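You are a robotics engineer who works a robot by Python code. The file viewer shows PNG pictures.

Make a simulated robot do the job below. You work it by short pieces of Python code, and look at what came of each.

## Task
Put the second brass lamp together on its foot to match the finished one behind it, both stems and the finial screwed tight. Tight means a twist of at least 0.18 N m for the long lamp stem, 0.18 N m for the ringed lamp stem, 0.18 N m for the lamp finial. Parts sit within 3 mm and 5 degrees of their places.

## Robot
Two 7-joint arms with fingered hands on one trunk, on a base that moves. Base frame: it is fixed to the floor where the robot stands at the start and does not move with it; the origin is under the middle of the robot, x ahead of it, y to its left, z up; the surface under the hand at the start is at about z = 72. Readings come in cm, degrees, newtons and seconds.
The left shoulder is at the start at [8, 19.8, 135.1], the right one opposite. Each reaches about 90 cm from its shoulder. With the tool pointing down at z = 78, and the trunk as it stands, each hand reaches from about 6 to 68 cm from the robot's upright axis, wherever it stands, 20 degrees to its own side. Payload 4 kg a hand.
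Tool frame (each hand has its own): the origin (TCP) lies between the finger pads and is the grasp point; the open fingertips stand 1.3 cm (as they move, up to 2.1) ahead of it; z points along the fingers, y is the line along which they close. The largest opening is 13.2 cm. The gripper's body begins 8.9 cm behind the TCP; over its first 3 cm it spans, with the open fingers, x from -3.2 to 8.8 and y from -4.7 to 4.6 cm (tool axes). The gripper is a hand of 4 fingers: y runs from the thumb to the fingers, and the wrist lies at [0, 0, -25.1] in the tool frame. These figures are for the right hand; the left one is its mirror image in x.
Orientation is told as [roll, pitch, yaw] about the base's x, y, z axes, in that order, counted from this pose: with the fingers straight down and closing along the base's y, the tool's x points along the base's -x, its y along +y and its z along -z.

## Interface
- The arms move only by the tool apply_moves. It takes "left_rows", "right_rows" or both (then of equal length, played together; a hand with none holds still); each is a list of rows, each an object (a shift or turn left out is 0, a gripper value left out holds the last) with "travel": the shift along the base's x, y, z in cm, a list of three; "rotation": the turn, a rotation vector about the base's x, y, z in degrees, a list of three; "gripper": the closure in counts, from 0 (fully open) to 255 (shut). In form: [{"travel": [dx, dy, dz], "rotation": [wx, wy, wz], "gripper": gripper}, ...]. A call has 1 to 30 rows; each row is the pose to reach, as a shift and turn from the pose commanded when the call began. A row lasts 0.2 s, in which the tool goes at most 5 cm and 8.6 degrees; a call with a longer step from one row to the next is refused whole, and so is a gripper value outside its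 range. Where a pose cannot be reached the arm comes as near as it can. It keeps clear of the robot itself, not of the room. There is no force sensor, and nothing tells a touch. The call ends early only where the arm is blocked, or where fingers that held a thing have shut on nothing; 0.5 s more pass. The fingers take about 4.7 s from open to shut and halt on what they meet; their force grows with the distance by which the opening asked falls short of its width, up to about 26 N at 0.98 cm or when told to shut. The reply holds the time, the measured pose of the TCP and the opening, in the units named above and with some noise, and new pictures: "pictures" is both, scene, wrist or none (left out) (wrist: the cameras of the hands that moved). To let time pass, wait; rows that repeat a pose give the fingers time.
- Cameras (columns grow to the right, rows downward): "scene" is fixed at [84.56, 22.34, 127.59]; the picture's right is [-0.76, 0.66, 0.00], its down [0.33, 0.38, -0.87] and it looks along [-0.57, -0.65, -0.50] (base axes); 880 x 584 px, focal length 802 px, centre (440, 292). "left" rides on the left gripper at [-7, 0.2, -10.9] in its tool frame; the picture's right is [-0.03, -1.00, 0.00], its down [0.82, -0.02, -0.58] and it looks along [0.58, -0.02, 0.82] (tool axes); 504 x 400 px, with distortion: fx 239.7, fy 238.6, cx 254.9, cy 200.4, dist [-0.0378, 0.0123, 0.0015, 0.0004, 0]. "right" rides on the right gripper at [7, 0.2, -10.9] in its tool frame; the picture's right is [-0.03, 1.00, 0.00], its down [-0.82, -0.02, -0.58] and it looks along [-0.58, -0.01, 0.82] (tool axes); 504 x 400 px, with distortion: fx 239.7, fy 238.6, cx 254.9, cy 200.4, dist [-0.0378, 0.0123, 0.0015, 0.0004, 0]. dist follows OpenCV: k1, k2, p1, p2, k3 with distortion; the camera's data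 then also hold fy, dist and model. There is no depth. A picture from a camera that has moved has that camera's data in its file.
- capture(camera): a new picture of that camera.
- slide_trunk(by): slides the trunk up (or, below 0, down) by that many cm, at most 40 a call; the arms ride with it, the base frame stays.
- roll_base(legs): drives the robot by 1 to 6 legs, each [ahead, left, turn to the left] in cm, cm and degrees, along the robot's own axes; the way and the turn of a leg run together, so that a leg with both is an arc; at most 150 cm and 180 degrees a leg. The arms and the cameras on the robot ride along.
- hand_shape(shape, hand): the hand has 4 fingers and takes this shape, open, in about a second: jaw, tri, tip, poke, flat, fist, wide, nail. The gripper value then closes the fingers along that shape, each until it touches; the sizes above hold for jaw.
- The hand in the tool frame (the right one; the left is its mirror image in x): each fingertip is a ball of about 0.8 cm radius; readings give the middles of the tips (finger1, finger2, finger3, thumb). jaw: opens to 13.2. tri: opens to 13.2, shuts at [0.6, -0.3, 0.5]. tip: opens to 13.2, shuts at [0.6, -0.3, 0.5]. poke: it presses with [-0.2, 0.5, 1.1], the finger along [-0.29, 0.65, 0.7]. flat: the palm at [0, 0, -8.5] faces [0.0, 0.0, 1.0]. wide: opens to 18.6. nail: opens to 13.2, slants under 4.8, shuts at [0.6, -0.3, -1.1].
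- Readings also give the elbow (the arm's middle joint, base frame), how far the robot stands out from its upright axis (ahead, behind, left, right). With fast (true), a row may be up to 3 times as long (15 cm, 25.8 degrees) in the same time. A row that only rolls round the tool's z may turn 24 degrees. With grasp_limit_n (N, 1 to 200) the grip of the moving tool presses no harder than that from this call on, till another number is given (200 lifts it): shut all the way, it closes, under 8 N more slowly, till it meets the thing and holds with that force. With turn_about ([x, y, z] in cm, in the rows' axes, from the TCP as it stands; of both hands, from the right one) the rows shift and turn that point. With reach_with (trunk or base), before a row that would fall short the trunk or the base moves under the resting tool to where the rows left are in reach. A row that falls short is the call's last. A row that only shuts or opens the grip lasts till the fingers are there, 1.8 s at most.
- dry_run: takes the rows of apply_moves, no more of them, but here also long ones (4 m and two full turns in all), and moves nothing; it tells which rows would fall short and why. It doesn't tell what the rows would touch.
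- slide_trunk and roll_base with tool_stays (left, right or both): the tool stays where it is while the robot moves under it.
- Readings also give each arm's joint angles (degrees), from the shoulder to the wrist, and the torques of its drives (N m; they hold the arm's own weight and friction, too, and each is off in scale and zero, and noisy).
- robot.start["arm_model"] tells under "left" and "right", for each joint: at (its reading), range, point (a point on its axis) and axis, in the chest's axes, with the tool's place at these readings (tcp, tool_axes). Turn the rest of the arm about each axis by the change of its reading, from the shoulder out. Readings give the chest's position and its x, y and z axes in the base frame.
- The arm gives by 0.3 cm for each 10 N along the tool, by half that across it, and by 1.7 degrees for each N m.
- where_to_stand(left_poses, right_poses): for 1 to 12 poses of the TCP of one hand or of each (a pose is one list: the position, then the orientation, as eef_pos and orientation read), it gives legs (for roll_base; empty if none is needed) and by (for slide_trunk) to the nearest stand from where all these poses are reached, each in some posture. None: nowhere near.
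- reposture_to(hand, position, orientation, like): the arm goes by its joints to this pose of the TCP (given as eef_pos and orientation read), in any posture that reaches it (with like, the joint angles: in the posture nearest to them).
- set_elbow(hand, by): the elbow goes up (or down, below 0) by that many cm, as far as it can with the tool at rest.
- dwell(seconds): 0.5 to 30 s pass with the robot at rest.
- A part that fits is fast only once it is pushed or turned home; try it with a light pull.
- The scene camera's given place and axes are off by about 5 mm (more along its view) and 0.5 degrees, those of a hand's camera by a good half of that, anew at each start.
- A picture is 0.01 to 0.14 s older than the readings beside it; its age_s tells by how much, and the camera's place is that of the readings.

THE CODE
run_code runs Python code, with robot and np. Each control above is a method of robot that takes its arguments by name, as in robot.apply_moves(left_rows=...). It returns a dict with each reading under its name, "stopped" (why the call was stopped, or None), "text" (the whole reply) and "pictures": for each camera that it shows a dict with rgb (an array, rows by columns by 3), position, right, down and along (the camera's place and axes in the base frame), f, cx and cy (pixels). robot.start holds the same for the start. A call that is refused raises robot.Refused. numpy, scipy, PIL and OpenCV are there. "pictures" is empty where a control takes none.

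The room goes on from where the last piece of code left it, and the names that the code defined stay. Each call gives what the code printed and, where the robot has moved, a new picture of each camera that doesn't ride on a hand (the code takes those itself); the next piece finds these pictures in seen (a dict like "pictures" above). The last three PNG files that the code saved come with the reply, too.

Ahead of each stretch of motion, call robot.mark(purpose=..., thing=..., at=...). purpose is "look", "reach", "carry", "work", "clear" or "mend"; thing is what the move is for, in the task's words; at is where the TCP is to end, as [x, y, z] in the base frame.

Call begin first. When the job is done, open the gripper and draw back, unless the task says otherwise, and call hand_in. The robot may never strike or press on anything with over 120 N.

Request:
begin()

```text
The code runs in /workdir/runs/start0.
time_s: 0.0
left_eef_pos: [45.85, -2.83, 93.04]
left_orientation: [0.2, 0.1, 0.1]
left_gripper_width: 13.15
left_shape: jaw
left_fingertips: [[-1.81, 7.48, 0.41], [1.82, 7.44, 0.45], [1.75, -7.44, 0.52], [-1.86, -7.38, 0.59]]
left_joint angles: [-30.9, 8.0, 28.7, 81.2, 106.5, 163.1, -132.6]
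left_joint torques: [-0.97, 12.64, 9.03, 5.97, -0.11, -0.13, -0.07]
left_elbow: [21.15, 11.7, 107.04]
right_eef_pos: [28.3, -41.02, 92.97]
right_orientation: [0.0, 0.0, 0.0]
right_gripper_width: 13.2
right_shape: jaw
right_fingertips: [[1.84, 7.44, 0.55], [-1.81, 7.38, 0.53], [-1.78, -7.43, 0.42], [1.85, -7.38, 0.5]]
right_joint angles: [46.3, -43.0, 71.7, 84.0, 120.1, 147.8, -16.3]
right_joint torques: [0.09, 4.25, 10.92, 6.68, -0.06, -0.03, 0.0]
right_elbow: [8.05, -19.58, 109.74]
trunk travel left (down, up): [-76.0, 8.0]
robot x, y, heading: [-0.26, -0.24, 0.1]
stands out: [55.3, 27.5, 29.0, 49.3]
chest position: [0.12, -0.18, 135.05]
chest axes: [[1.0, 0.0, -0.0014], [0.0, 1.0, 0.0009], [0.0014, -0.0009, 1.0]]
at 0 s; pictures: scene
```

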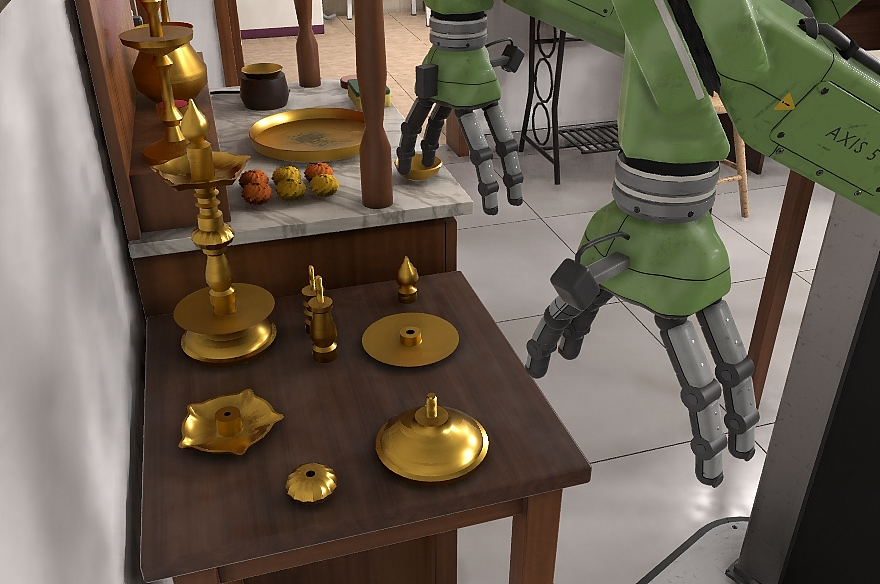

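```python
from PIL import Image
import cv2, json
print(robot.start.keys())
for k,v in robot.start.items():
    if k not in ('pictures',): print(k, v)
P0={}
for c in ['scene','left','right']:
    r=robot.capture(camera=c)
    p=r['pictures'][c]; P0[c]=p
    print(c,{k:v for k,v in p.items() if k!='rgb'})
def save(p,name,box=None,s=1):
    im=Image.fromarray(p['rgb'] if isinstance(p,dict) else p)
    if box: im=im.crop(box)
    im=im.resize((int(im.width*s),int(im.height*s)),Image.LANCZOS); im.save(name)
save(P0['scene'],'a.png',(130,80,520,530),3)
save(P0['left'],'b.png',None,2)
save(P0['right'],'c.png',None,2)
```

```text
dict_keys(['stopped', 'text', 'time_s', 'left_eef_pos', 'left_orientation', 'left_gripper_width', 'left_shape', 'left_fingertips', 'left_joint angles', 'left_joint torques', 'left_elbow', 'right_eef_pos', 'right_orientation', 'right_gripper_width', 'right_shape', 'right_fingertips', 'right_joint angles', 'right_joint torques', 'right_elbow', 'trunk travel left (down, up)', 'robot x, y, heading', 'stands out', 'chest position', 'chest axes', 'pictures', 'arm_model'])
stopped None
text time_s: 0.0
left_eef_pos: [45.85, -2.83, 93.04]
left_orientation: [0.2, 0.1, 0.1]
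left_gripper_width: 13.15
left_shape: jaw
left_fingertips: [[-1.81, 7.48, 0.41], [1.82, 7.44, 0.45], [1.75, -7.44, 0.52], [-1.86, -7.38, 0.59]]
left_joint angles: [-30.9, 8.0, 28.7, 81.2, 106.5, 163.1, -132.6]
left_joint torques: [-0.97, 12.64, 9.03, 5.97, -0.11, -0.13, -0.07]
left_elbow: [21.15, 11.7, 107.04]
right_eef_pos: [28.3, -41.02, 92.97]
right_orientation: [0.0, 0.0, 0.0]
right_gripper_width: 13.2
right_shape: jaw
right_fingertips: [[1.84, 7.44, 0.55], [-1.81, 7.38, 0.53], [-1.78, -7.43, 0.42], [1.85, -7.38, 0.5]]
right_joint angles: [46.3, -43.0, 71.7, 84.0, 120.1, 147.8, -16.3]
right_joint torques: [0.09, 4.25, 10.92, 6.68, -0.06, -0.03, 0.0]
right_elbow: [8.05, -19.58, 109.74]
trunk travel left (down, up): [-76.0, 8.0]
robot x, y, heading: [-0.26, -0.24, 0.1]
stands out: [55.3, 27.5, 29.0, 49.3]
chest position: [0.12, -0.18, 135.05]
chest axes: [[1.0, 0.0, -0.0014], [0.0, 1.0, 0.0009], [0.0014, -0.0009, 1.0]]
time_s 0.0
left_eef_pos [45.85, -2.83, 93.04]
left_orientation [0.2, 0.1, 0.1]
left_gripper_width 13.15
left_shape jaw
left_fingertips [[-1.81, 7.48, 0.41], [1.82, 7.44, 0.45], [1.75, -7.44, 0.52], [-1.86, -7.38, 0.59]]
left_joint angles [-30.9, 8.0, 28.7, 81.2, 106.5, 163.1, -132.6]
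left_joint torques [-0.97, 12.64, 9.03, 5.97, -0.11, -0.13, -0.07]
left_elbow [21.15, 11.7, 107.04]
right_eef_pos [28.3, -41.02, 92.97]
right_orientation [0.0, 0.0, 0.0]
right_gripper_width 13.2
right_shape jaw
right_fingertips [[1.84, 7.44, 0.55], [-1.81, 7.38, 0.53], [-1.78, -7.43, 0.42], [1.85, -7.38, 0.5]]
right_joint angles [46.3, -43.0, 71.7, 84.0, 120.1, 147.8, -16.3]
right_joint torques [0.09, 4.25, 10.92, 6.68, -0.06, -0.03, 0.0]
right_elbow [8.05, -19.58, 109.74]
trunk travel left (down, up) [-76.0, 8.0]
robot x, y, heading [-0.26, -0.24, 0.1]
stands out [55.3, 27.5, 29.0, 49.3]
chest position [0.12, -0.18, 135.05]
chest axes [[1.0, 0.0, -0.0014], [0.0, 1.0, 0.0009], [0.0014, -0.0009, 1.0]]
arm_model {'left': {'at': [-30.92, 7.99, 28.73, 81.17, 106.5, 163.12, -132.56], 'range': [[-107.0, 107.0], [-66.0, 124.0], [-26.0, 95.0], [2.0, 147.0], [-164.0, 164.0], [-164.0, 164.0], [-172.0, 172.0]], 'point': [[7.79, 19.89, 10.01], [7.81, 19.88, 0.01], [9.83, 18.67, -16.62], [20.94, 12.01, -27.91], [29.79, 6.71, -26.51], [45.5, -2.7, -16.77], [45.52, -2.71, -23.77]], 'axis': [[-0.0014, 0.0009, 1.0], [-0.5139, -0.8579, 0.0001], [-0.5139, -0.8579, 0.0001], [-0.5139, -0.8579, 0.0001], [-0.7576, 0.4537, -0.4693], [-0.5867, 0.6382, 0.4984], [-0.002, 0.001, 1.0]], 'slides': [False, False, False, False, False, False, False], 'tcp': [45.55, -2.73, -41.9], 'tool_axes': [[-1.0, -0.0001, -0.002], [-0.0001, 1.0, -0.001], [0.002, -0.001, -1.0]]}, 'right': {'at': [46.33, -42.97, 71.69, 83.96, 120.07, 147.79, -16.28], 'range': [[-107.0, 107.0], [-66.0, 124.0], [-26.0, 95.0], [2.0, 147.0], [-164.0, 164.0], [-164.0, 164.0], [-172.0, 172.0]], 'point': [[7.79, -19.62, 10.05], [7.81, -19.63, 0.04], [-0.08, -11.36, -12.26], [7.69, -19.49, -25.24], [14.87, -27.01, -24.78], [28.08, -40.86, -16.75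], [28.1, -40.86, -23.75]], 'axis': [[0.0014, -0.0009, -1.0], [-0.7234, -0.6905, -0.0004], [-0.7234, -0.6905, -0.0004], [-0.7234, -0.6905, -0.0004], [0.6365, -0.6671, 0.3871], [0.8327, -0.2438, -0.4972], [0.0032, -0.0011, -1.0]], 'slides': [False, False, False, False, False, False, False], 'tcp': [28.16, -40.88, -41.89], 'tool_axes': [[-1.0, 0.0006, -0.0032], [0.0006, 1.0, -0.0011], [0.0032, -0.0011, -1.0]]}}
scene {'position': array([ 84.56,  22.34, 127.59]), 'right': array([-0.7554,  0.6552,  0.    ]), 'down': array([ 0.327 ,  0.377 , -0.8666]), 'along': array([-0.5678, -0.6546, -0.499 ]), 'f': 802.3, 'cx': 440.0, 'cy': 292.0, 'age_s': 0.111}
left {'position': array([ 52.73,  -2.75, 103.71]), 'right': array([ 0.0275, -0.9996, -0.0012]), 'down': array([-0.8158, -0.0232,  0.5778]), 'along': array([-0.5776, -0.0149, -0.8161]), 'f': 239.7, 'cx': 254.9, 'cy': 200.4, 'fy': 238.6, 'dist': array([-0.0378,  0.0123,  0.0015,  0.0004,  0.    ]), 'model': 'radial', 'age_s': 0.031}
right {'position': array([ 21.44, -40.89, 103.7 ]), 'right': array([2.490e-02, 9.997e-01, 7.000e-04]), 'down': array([ 0.8159, -0.0207,  0.5778]), 'along': array([ 0.5776, -0.0138, -0.8162]), 'f': 239.7, 'cx': 254.9, 'cy': 200.4, 'fy': 238.6, 'dist': array([-0.0378,  0.0123,  0.0015,  0.0004,  0.    ]), 'model': 'radial', 'age_s': 0.026}
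at 0 s; pictures: a.png, b.png, c.png
```

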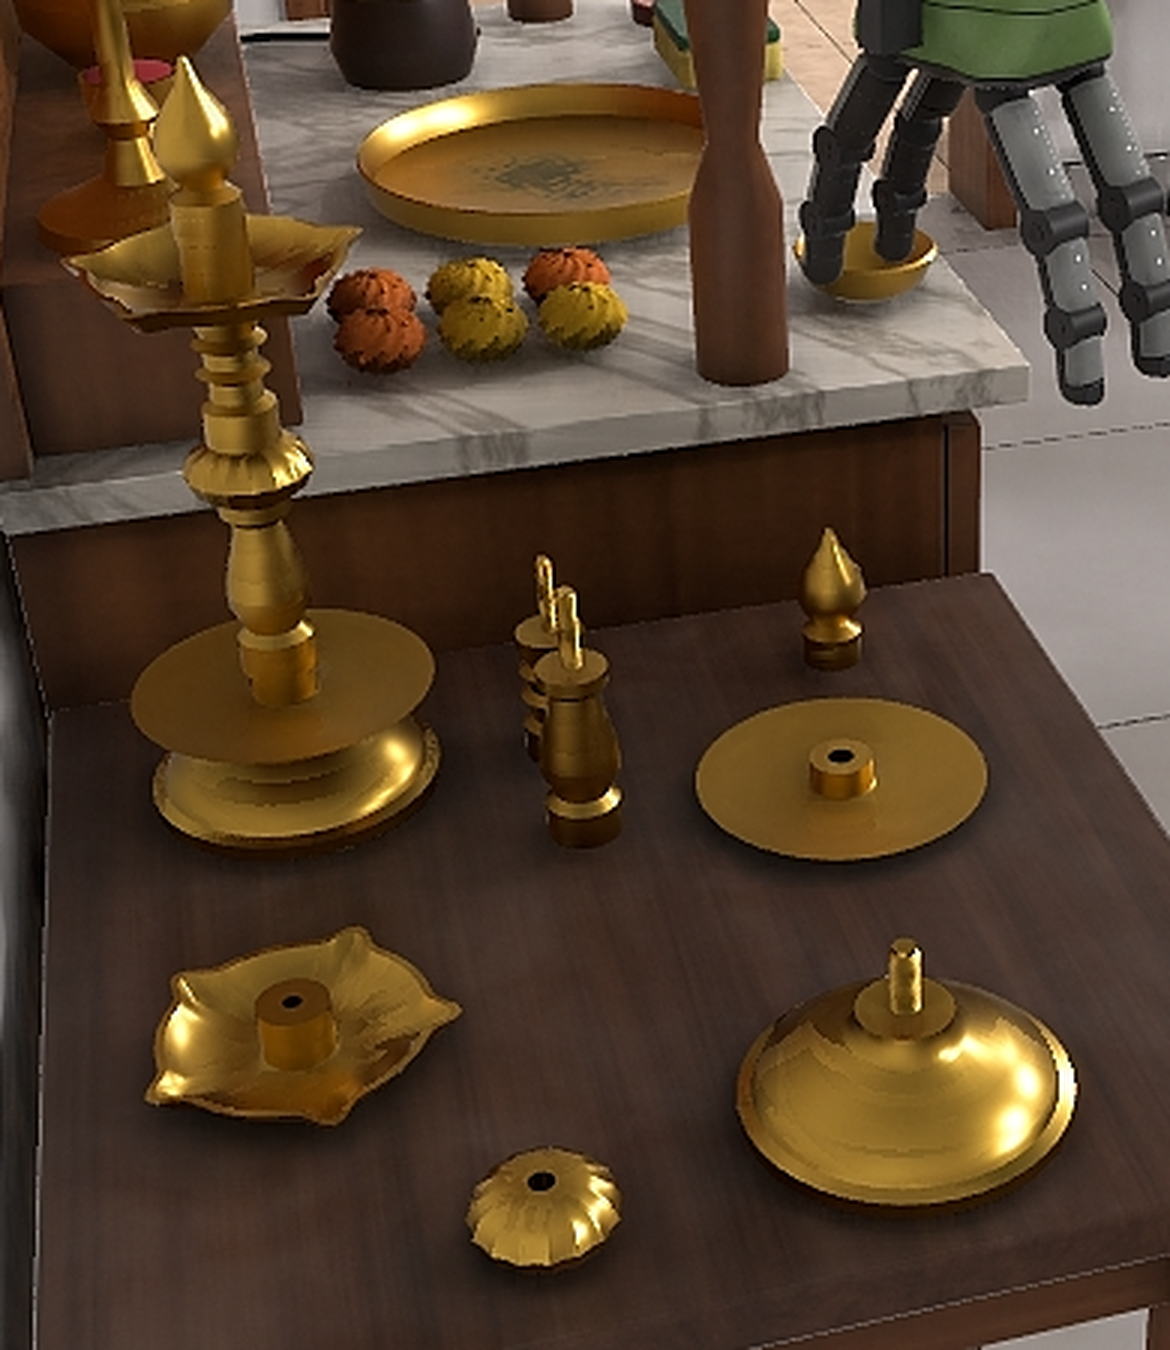

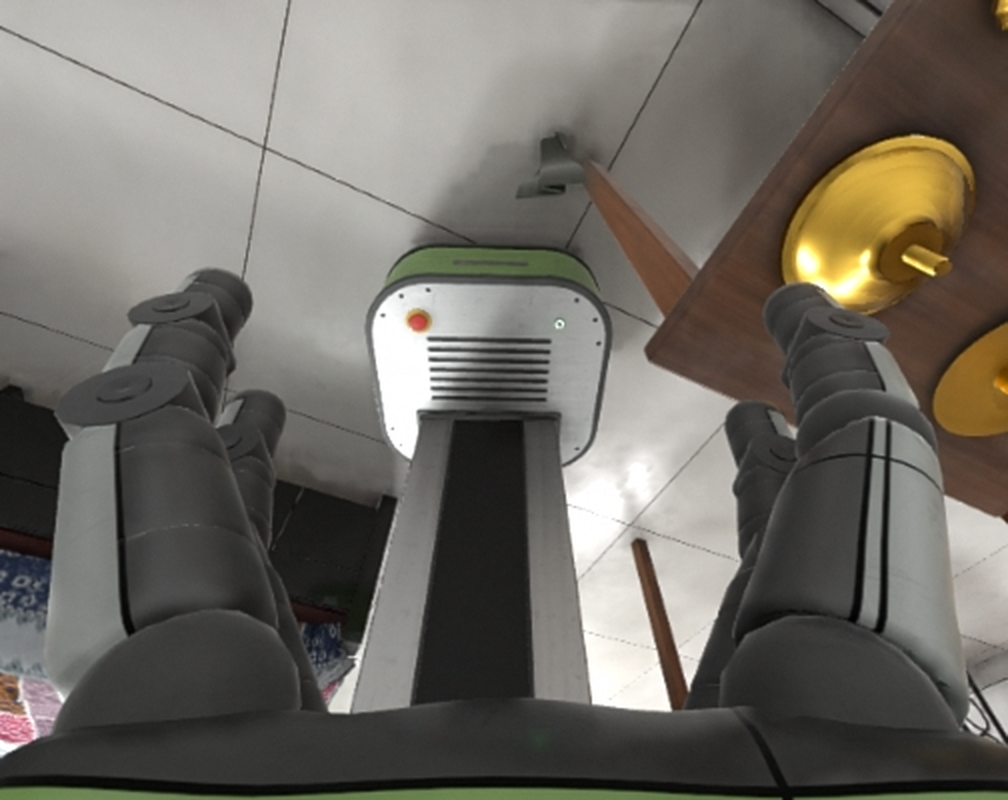

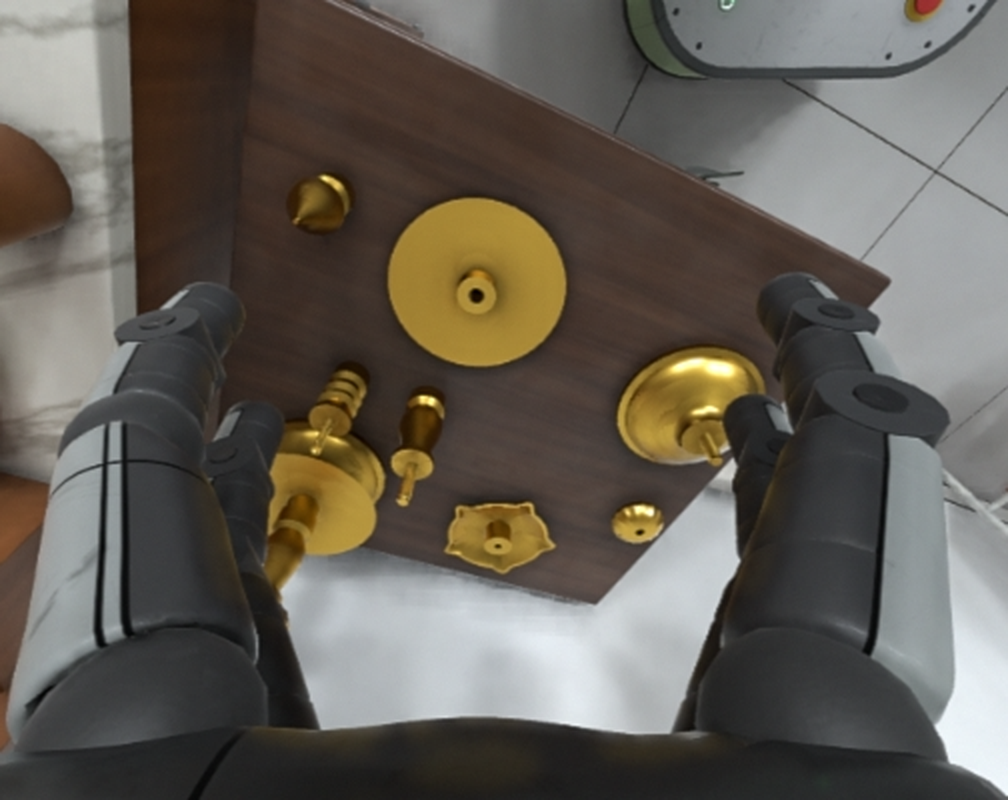

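```python
def cap(c,n=4):
    ps=[robot.capture(camera=c)['pictures'][c] for i in range(n)]
    p=dict(ps[-1]); p['rgb']=np.clip(np.mean([q['rgb'].astype(float) for q in ps],0)+.5,0,255).astype(np.uint8)
    for k in ['position','right','down','along']:
        p[k]=np.mean([q[k] for q in ps],0)
    return p
def ray(p,u,v):
    if 'dist' in p:
        K=np.array([[p['f'],0,p['cx']],[0,p['fy'],p['cy']],[0,0,1]])
        x,y=cv2.undistortPoints(np.array([[[u,v]]],float),K,np.array(p['dist']))[0,0]
    else: x=(u-p['cx'])/p['f']; y=(v-p['cy'])/p['f']
    d=x*np.array(p['right'])+y*np.array(p['down'])+np.array(p['along'])
    return np.array(p['position'],float), d/np.linalg.norm(d)
def onz(p,u,v,z):
    o,d=ray(p,u,v); return o+d*(z-o[2])/d[2]
def proj(p,X):
    X=np.atleast_2d(np.array(X,float))-p['position']
    c=np.stack([X@p['right'],X@p['down'],X@p['along']],1)
    x=c[:,0]/c[:,2]; y=c[:,1]/c[:,2]
    if 'dist' in p:
        k1,k2,p1,p2,k3=p['dist']; r2=x*x+y*y; f=1+k1*r2+k2*r2**2+k3*r2**3
        x,y=x*f+2*p1*x*y+p2*(r2+2*x*x), y*f+p1*(r2+2*y*y)+2*p2*x*y
    return np.stack([x*p['f']+p['cx'],y*p.get('fy',p['f'])+p['cy']],1)
def tri(*obs):
    A=np.zeros((3,3));b=np.zeros(3);rs=[]
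    for p,u,v in obs:
        o,d=ray(p,u,v);M=np.eye(3)-np.outer(d,d);A+=M;b+=M@o;rs.append((M,o))
    X=np.linalg.solve(A,b); return X,[round(float(np.linalg.norm(M@(X-o))),3) for M,o in rs]
from PIL import ImageDraw
def zoom(p,box,s,name=None,curves=(),step=10,gam=1.0):
    rgb=p['rgb']
    if gam!=1: rgb=(255*(rgb/255.)**gam).astype(np.uint8)
    im=Image.fromarray(rgb).crop(box); im=im.resize((im.width*s,im.height*s),Image.BICUBIC)
    d=ImageDraw.Draw(im)
    for u in range((box[0]//step+1)*step,box[2],step):
        x=(u-box[0]+.5)*s; d.line([x,0,x,8],fill=(0,255,255)); d.text((x-8,9),str(u),fill=(0,255,255))
        for v in range((box[1]//step+1)*step,box[3],step):
            y=(v-box[1]+.5)*s; d.rectangle([x-.5,y-.5,x+.5,y+.5],fill=(0,255,255))
    for v in range((box[1]//step+1)*step,box[3],step):
        y=(v-box[1]+.5)*s; d.line([0,y,8,y],fill=(0,255,255)); d.text((10,y-5),str(v),fill=(0,255,255))
    for c in curves:
        uv=proj(p,c); pts=[((u-box[0]+.5)*s,(v-box[1]+.5)*s) for u,v in uv]
        if len(pts)==1:
            x,y=pts[0]; d.line([x-5,y,x+5,y],fill=(255,0,0)); d.line([x,y-5,x,y+5],fill=(255,0,0))
        else: d.line(pts,fill=(255,0,0))
    if name: im.save(name)
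    return im
def circ(c,r,n=60):
    t=np.linspace(0,2*np.pi,n); return np.array(c)+r*np.stack([np.cos(t),np.sin(t),0*t],1)
for c in ['scene','left','right']: P0[c]=cap(c,6)
S=P0['scene'];L0=P0['left'];R0=P0['right']
zoom(S,(140,90,290,375),5,'a.png',gam=.8)
zoom(S,(285,245,475,380),7,'b.png',gam=.8)
zoom(R0,(130,75,300,265),7,'c.png',gam=.8)
print(robot.capture(camera='scene')['text'])
```

```text
taken
at 0 s; pictures: a.png, b.png, c.png
```

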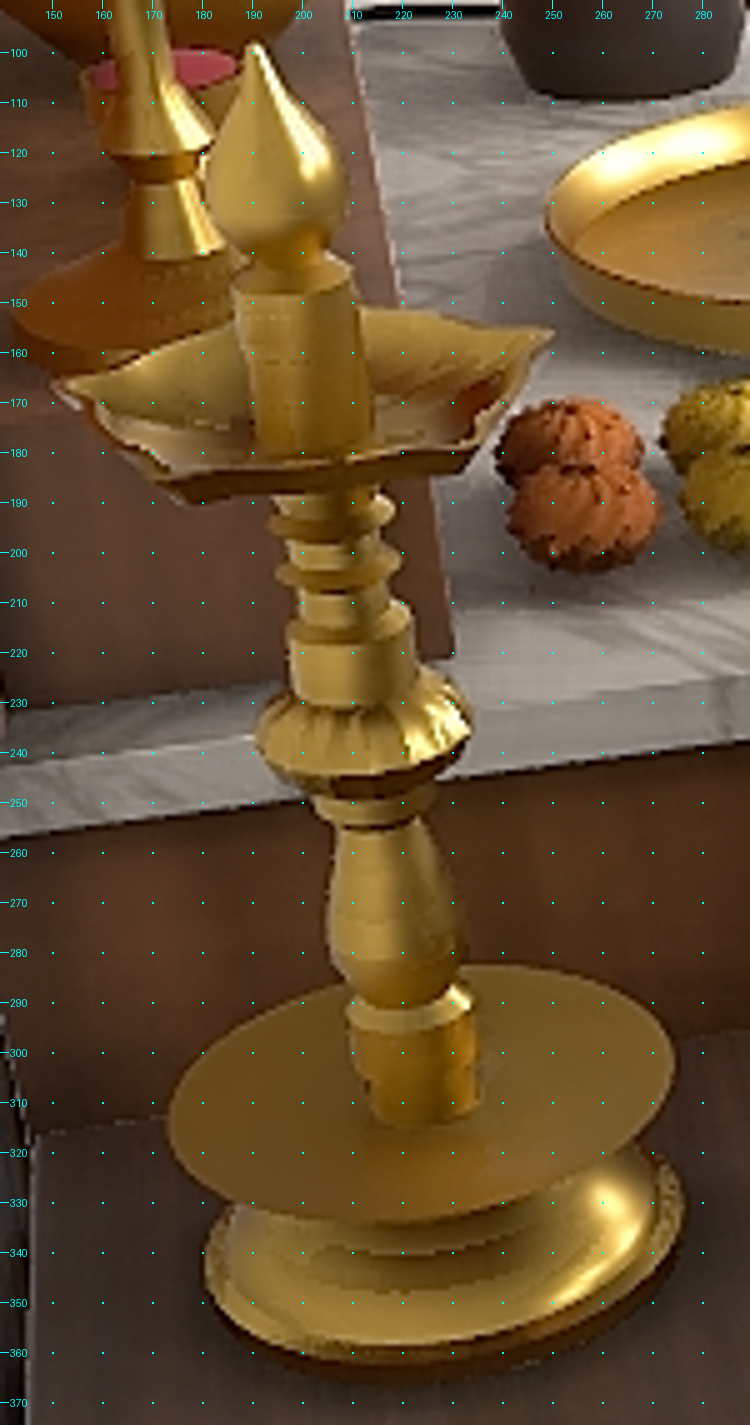

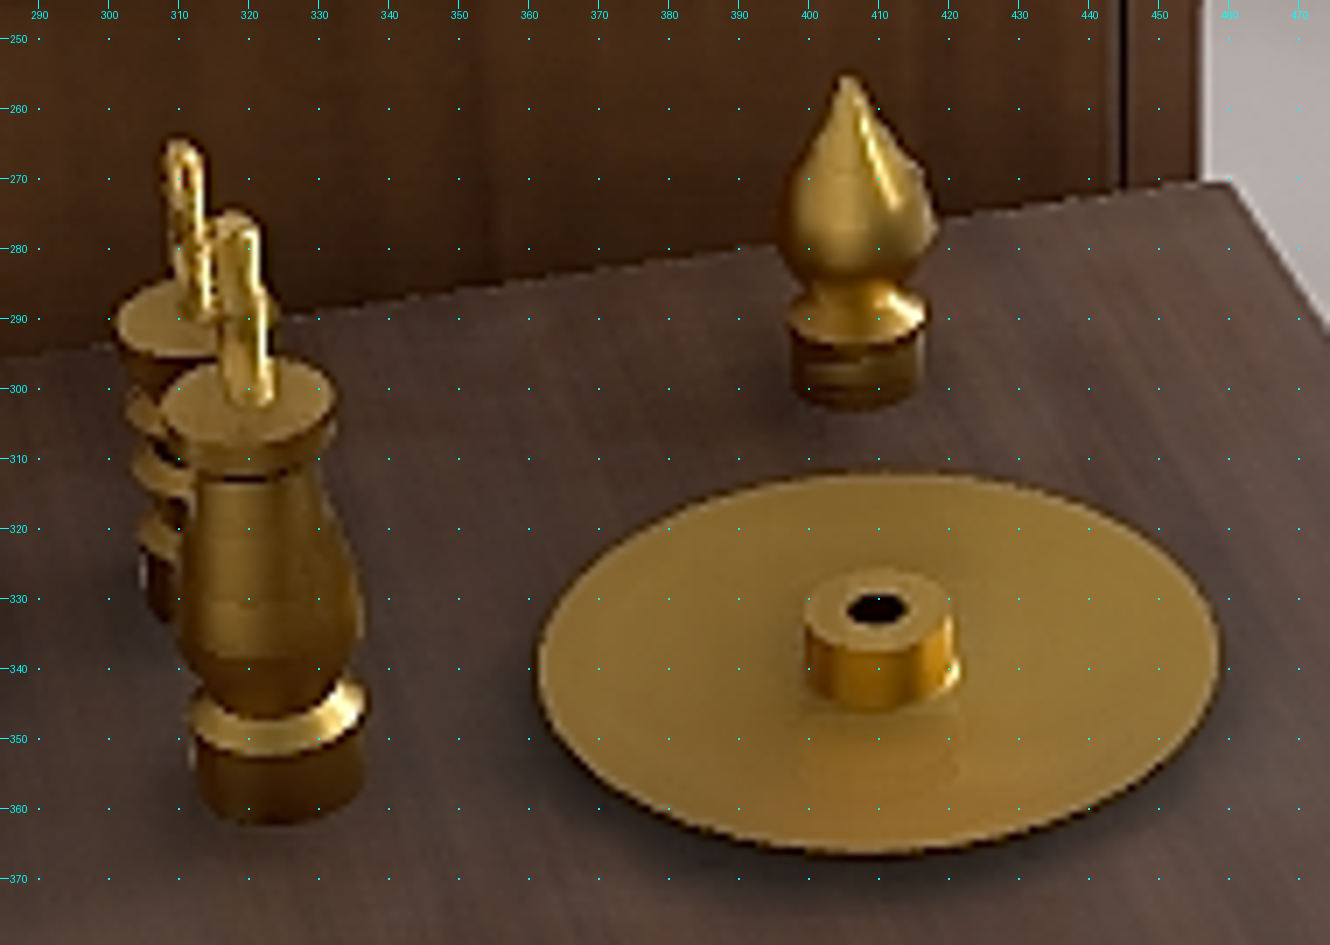

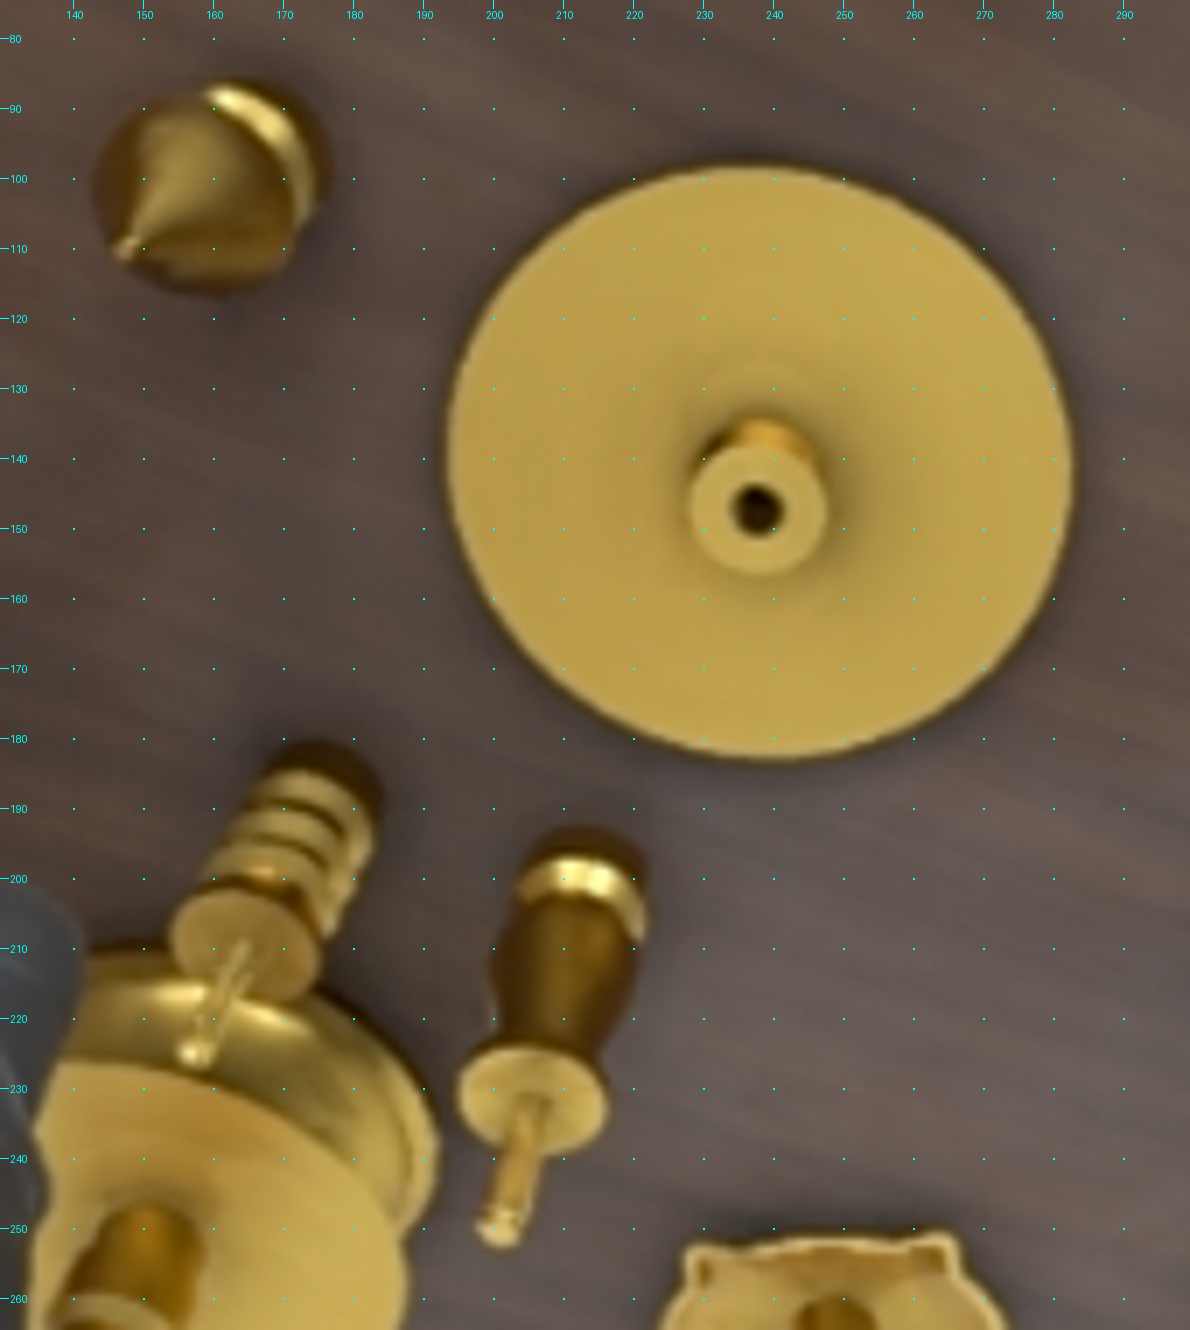

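```python
zoom(S,(170,380,500,515),4,'a.png',gam=.8)
zoom(R0,(215,165,390,305),7,'b.png',gam=.8)
zoom(L0,(380,55,504,225),7,'c.png',gam=.8)
```

```text
at 0 s; pictures: a.png, b.png, c.png
```

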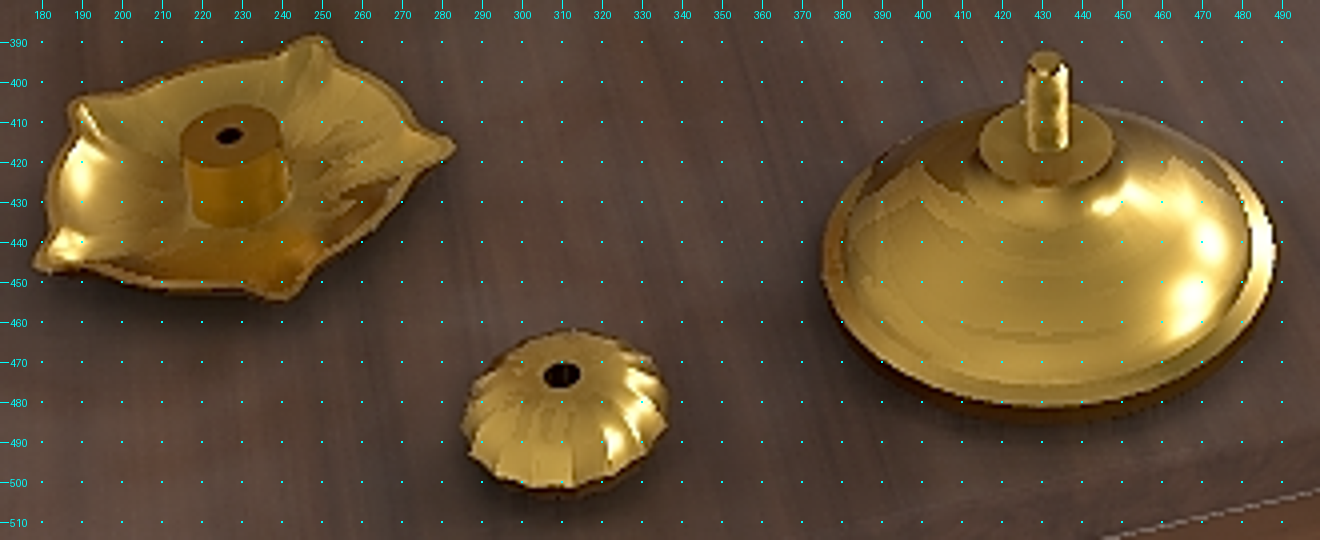

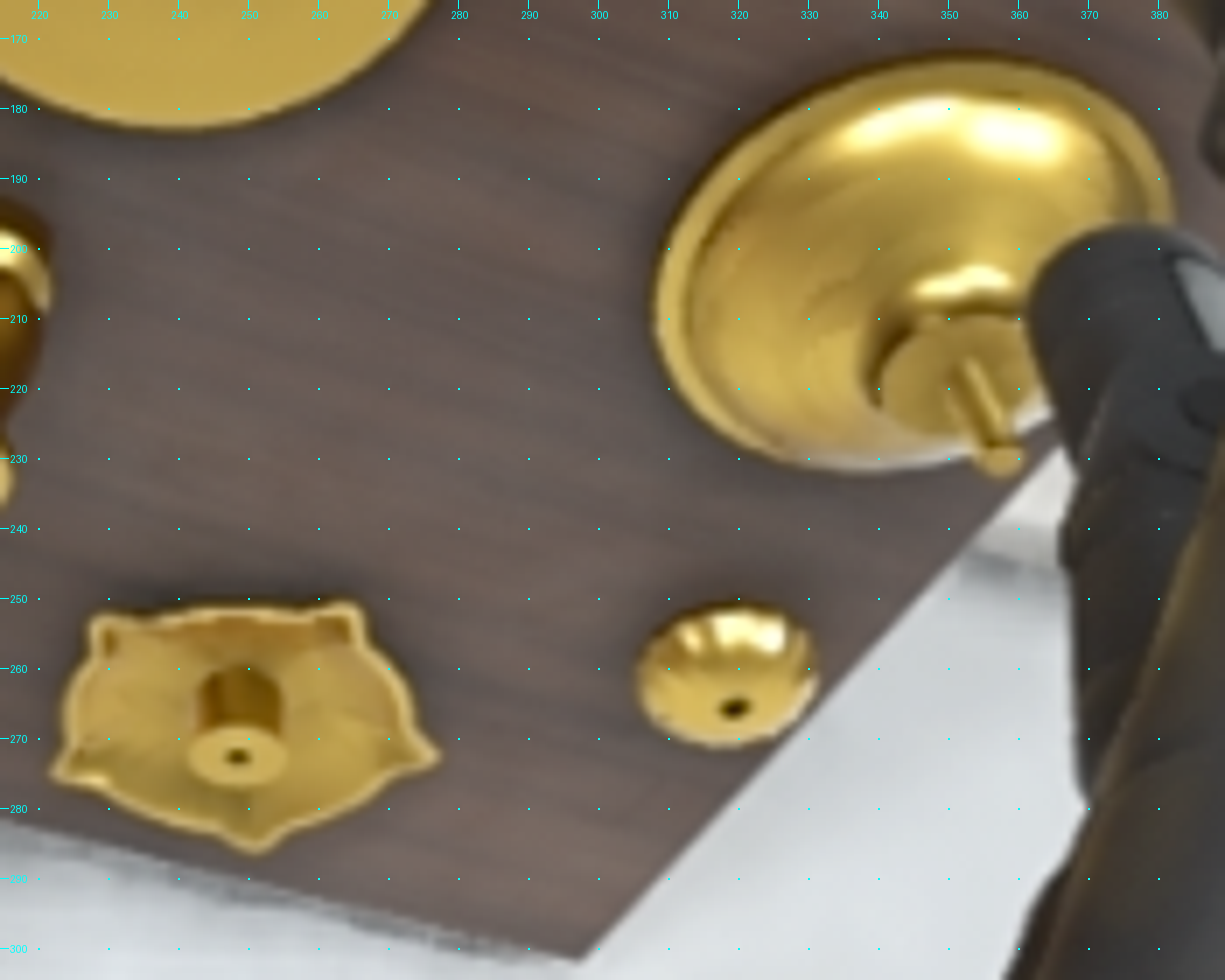

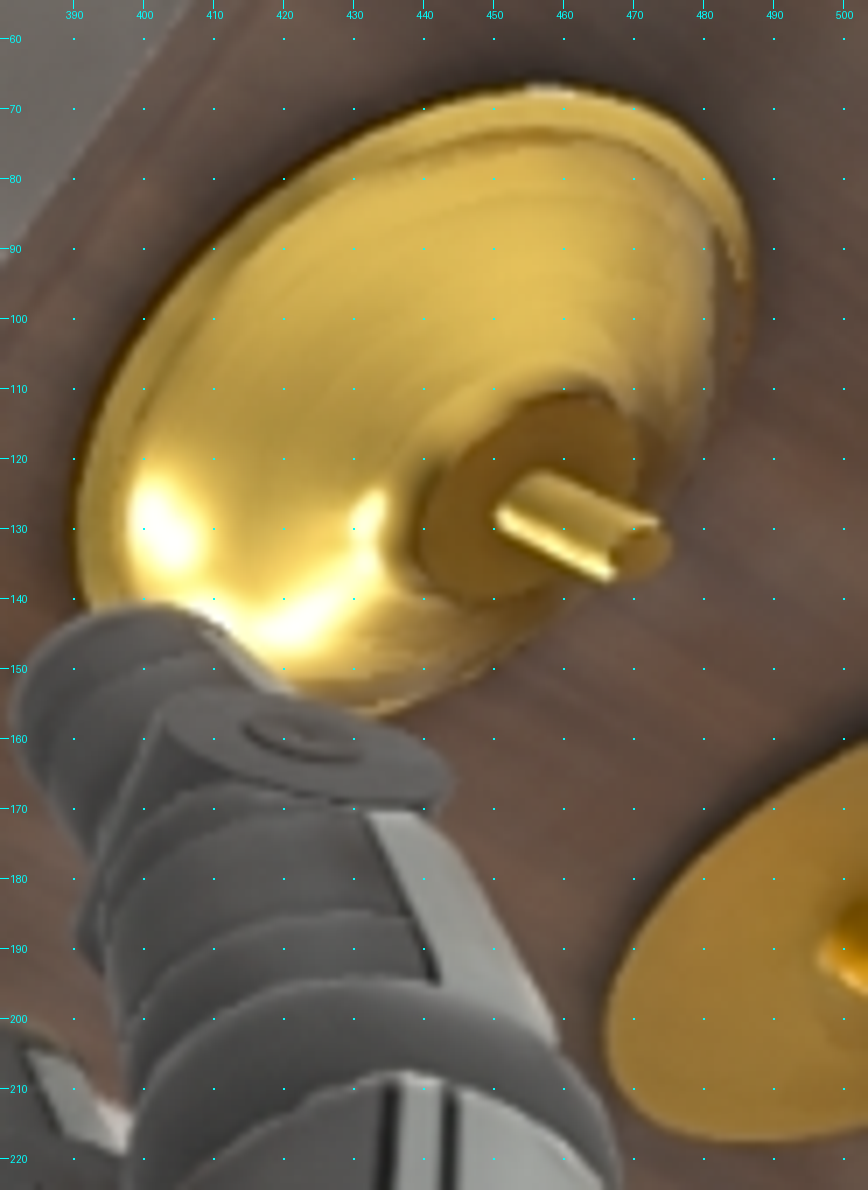

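```python
np.set_printoptions(precision=2,suppress=True,linewidth=150)
obs={
'foot_tip':[(S,431.4,395.0),(R0,357.3,230.2),(L0,470.8,133.2)],
'foot_top':[(S,431.1,415.4),(R0,352.2,218.0),(L0,454.8,125.8)],
'plate_hole':[(S,409.6,331.4),(R0,237.6,147.2)],
'fin_tip':[(S,405.6,255.8),(R0,147.2,110.2)],
'long_tip':[(S,318.0,276.2),(R0,200.8,250)],
'long_top':[(S,320.0,301.2),(R0,205.5,231.8)],
'ring_tip':[(S,310.5,265.6),(R0,157.3,225)],
'ring_top':[(S,312.6,289.8),(R0,164.4,209.8)],
'bowl_hole':[(S,226.8,413.2),(R0,248.3,272.5)],
'knob_hole':[(S,309.8,473.2),(R0,319.3,265.6)],
'corner_nl':[(S,591,467),(R0,445,139),(L0,322.5,176)],
'corner_fl':[(S,141,574),(R0,297.5,302)],
}
for k,o in obs.items(): print(k,*tri(*o))
for k,uv in {'ref':(228,338),'cornerR':(459,270.5),'cornerFR':(146,316),'fin':(406.8,298),'long':(324.5,356),'wall':(130,245)}.items(): print(k,onz(S,*uv,72))
```

```text
foot_tip [ 44.23 -26.62  78.89] [0.853, 0.54, 0.562]
foot_top [ 44.21 -26.58  76.35] [0.78, 0.441, 0.56]
plate_hole [ 33.31 -43.08  74.39] [0.445, 0.445]
fin_tip [ 27.09 -51.28  79.55] [0.375, 0.375]
long_tip [ 42.55 -47.69  83.59] [0.297, 0.297]
long_top [ 42.62 -47.67  80.31] [0.314, 0.314]
ring_tip [ 40.13 -53.04  81.85] [0.143, 0.143]
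ring_top [ 40.21 -53.11  78.56] [0.275, 0.275]
bowl_hole [ 58.02 -42.77  74.88] [0.373, 0.373]
knob_hole [ 56.49 -29.6   74.76] [0.49, 0.49]
corner_nl [ 34.05 -13.88  71.67] [1.034, 0.408, 0.812]
corner_fl [ 72.88 -31.76  71.72] [0.675, 0.675]
ref [ 49.16 -59.33  72.  ]
cornerR [ 15.1  -53.51  72.  ]
cornerFR [ 54.78 -71.21  72.  ]
fin [ 25.82 -52.32  72.  ]
long [ 42.2 -48.   72. ]
wall [ 47.96 -92.98  72.  ]
at 0 s; pictures: none, as the robot has not moved
```

```python
r=robot.capture(camera='right'); print([k for k in r])
print([m for m in dir(robot) if not m.startswith('_')])
ps=np.array([robot.capture(camera='right')['pictures']['right']['position'] for i in range(5)]);print(ps)
from scipy.spatial.transform import Rotation as Rot
from scipy.optimize import least_squares
AM=robot.start['arm_model']
R00=np.diag([-1.,1,-1])
def ori2R(o): return Rot.from_euler('xyz',o,degrees=True).as_matrix()@R00
def R2ori(R): return Rot.from_matrix(R@R00).as_euler('xyz',degrees=True)
def fk(h,q,chest=np.array([0.12,-0.18,135.05])):
    m=AM[h];R=np.eye(3);t=np.zeros(3);pts=[]
    for i in range(7):
        a=np.array(m['axis'][i]);p=np.array(m['point'][i]);pts.append(R@p+t+chest)
        Ri=Rot.from_rotvec(a/np.linalg.norm(a)*np.radians(q[i]-m['at'][i])).as_matrix()
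        t=t+R@(p-Ri@p);R=R@Ri
    return R@np.array(m['tcp'])+t+chest,R@np.array(m['tool_axes']).T,np.array(pts)
def ik(h,p,R,q0,chest=np.array([0.12,-0.18,135.05])):
    rg=np.array(AM[h]['range']);q0=np.clip(q0,rg[:,0]+.1,rg[:,1]-.1)
    def f(q):
        a,b,_=fk(h,q,chest);return np.r_[a-p,Rot.from_matrix(b@R.T).as_rotvec()*30,(q-q0)*0.002]
    s=least_squares(f,q0,bounds=(rg[:,0],rg[:,1]));return s.x,np.linalg.norm(s.fun[:6])
def sideR(az,th):
    a,t=np.radians(az),np.radians(th);d=np.array([np.cos(a),np.sin(a),0])
    z=d*np.cos(t)-np.array([0,0,1])*np.sin(t);x=-(d*np.sin(t)+np.array([0,0,1])*np.cos(t))
    return np.stack([x,np.cross(z,x),z],1)
for dz in [0,-8]:
  for az in [-50,-70,-90]:
    for th in [15,25,35]:
        q,e=ik('left',np.array([44.2,-26.6,75]),sideR(az,th),np.array(AM['left']['at']),np.array([0.12,-0.18,135.05+dz]));print(dz,az,th,q,round(e,2))
for p in [[33.3,-43,74.5],[44.2,-26.6,78],[44.2,-26.6,103],[58,-42.8,75],[56.5,-29.6,74]]:
    q,e=ik('right',np.array(p),R00,np.array(AM['right']['at']));print(p,q,round(e,2))
```

```text
['stopped', 'text', 'taken', 'pictures']
['Refused', 'start']
[[ 21.44 -40.89 103.7 ]
 [ 21.44 -40.89 103.7 ]
 [ 21.44 -40.89 103.7 ]
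 [ 21.44 -40.89 103.7 ]
 [ 21.44 -40.89 103.7 ]]
0 -50 15 [-48.58  18.11 -12.09  51.74 164.   -18.08 -66.09] 2.9
0 -50 25 [-53.22  17.26 -10.73  56.38  56.5    4.04  32.91] 0.06
0 -50 35 [-53.04   3.    24.01  39.2  164.    13.41 -79.22] 0.03
0 -70 15 [-40.07  33.44 -11.75  19.95 145.74 -48.03 -47.26] 0.11
0 -70 25 [-41.17  10.44  21.64  22.4  112.81 -31.14 -21.73] 0.0
0 -70 35 [-42.69   7.58  43.34   2.    93.43 -25.59  -6.71] 0.01
0 -90 15 [-32.26  38.49 -12.12  18.85 118.74 -62.69 -26.77] 2.97
0 -90 25 [-33.28  41.1  -12.08  18.82 106.37 -56.57 -19.86] 0.82
0 -90 35 [-35.34  32.1   15.02   2.    92.53 -49.87 -11.61] 0.0
-8 -50 15 [-53.34   9.59  -9.97  73.8   65.92   4.08  22.97] 0.05
-8 -50 25 [-53.21  -2.66  16.39  65.47 164.    16.9  -81.49] 0.02
-8 -50 35 [-53.46  11.44  -8.31  84.93 164.    38.75 -92.93] 0.28
-8 -70 15 [-40.04  -3.78  32.64  36.75 111.47 -34.35 -14.21] 0.0
-8 -70 25 [-41.17  -8.88  65.91   2.   103.55 -30.19 -11.93] 0.0
-8 -70 35 [ -55.95   13.73  -12.04   89.69  164.     46.1  -107.27] 8.06
-8 -90 15 [-31.27  16.36  18.95  25.84 108.74 -65.25  -7.09] 0.0
-8 -90 25 [-32.97   9.73  47.24   2.    97.54 -58.65  -4.79] 0.0
-8 -90 35 [ -53.33   19.8   -12.12   95.63  164.     77.62 -140.85] 14.78
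[33.3, -43, 74.5] [ 42.45 -19.14  40.93  64.85 146.92 104.93  14.48] 0.0
[44.2, -26.6, 78] [ 10.58 -15.04  40.93  66.64 142.84 113.23  42.22] 0.0
[44.2, -26.6, 103] [ 10.6  -30.22  95.    53.43 105.74 164.     5.1 ] 0.2
[58, -42.8, 75] [ 24.65  57.04 -11.69  19.02 158.88  75.41  44.19] 0.45
[56.5, -29.6, 74] [ 11.37  24.33  15.99  36.95 152.5   92.38  51.07] 0.0
at 0 s; pictures: none, as the robot has not moved
```

```python
def adj(p,d):
    # d: shift (cam axes, cm) and rotvec (cam axes, deg)
    C=np.stack([p['right'],p['down'],p['along']],1);q=dict(p)
    q['position']=p['position']+C@d[:3];C2=C@Rot.from_rotvec(np.radians(d[3:6])).as_matrix()
    q['right'],q['down'],q['along']=C2.T;return q
S['cam']='scene';R0['cam']='right';L0['cam']='left'
zoom(S,(560,440,620,500),8,'a.png');
im=Image.new('RGB',(1440,960))
im.paste(zoom(S,(560,440,620,500),8),(0,0));im.paste(zoom(R0,(410,110,470,170),8),(480,0));im.paste(zoom(L0,(295,145,355,205),8),(960,0))
im.paste(zoom(S,(115,524,175,584),8),(0,480));im.paste(zoom(R0,(270,270,330,330),8),(480,480));im.paste(zoom(S,(430,240,490,300),8),(960,480));im.save('a.png')
def tips(r,h):
    R=ori2R(r[h+'_orientation']);return np.array(r[h+'_eef_pos'])+np.array(r[h+'_fingertips'])@R.T
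def ball(p,c,r):
    t=np.linspace(0,2*np.pi,30);d=c-p['position'];d/=np.linalg.norm(d);a=np.cross(d,p['down']);a/=np.linalg.norm(a);b=np.cross(d,a)
    return c+r*(np.outer(np.cos(t),a)+np.outer(np.sin(t),b))
zoom(S,(380,100,780,500),3,'b.png',curves=[ball(S,c,.8) for h in ['left','right'] for c in tips(robot.start,h)],step=50)
zoom(R0,(0,0,504,400),2,'c.png',curves=[ball(R0,c,.8) for h in ['right'] for c in tips(robot.start,h)],step=50)
```

```text
at 0 s; pictures: a.png, b.png, c.png
```

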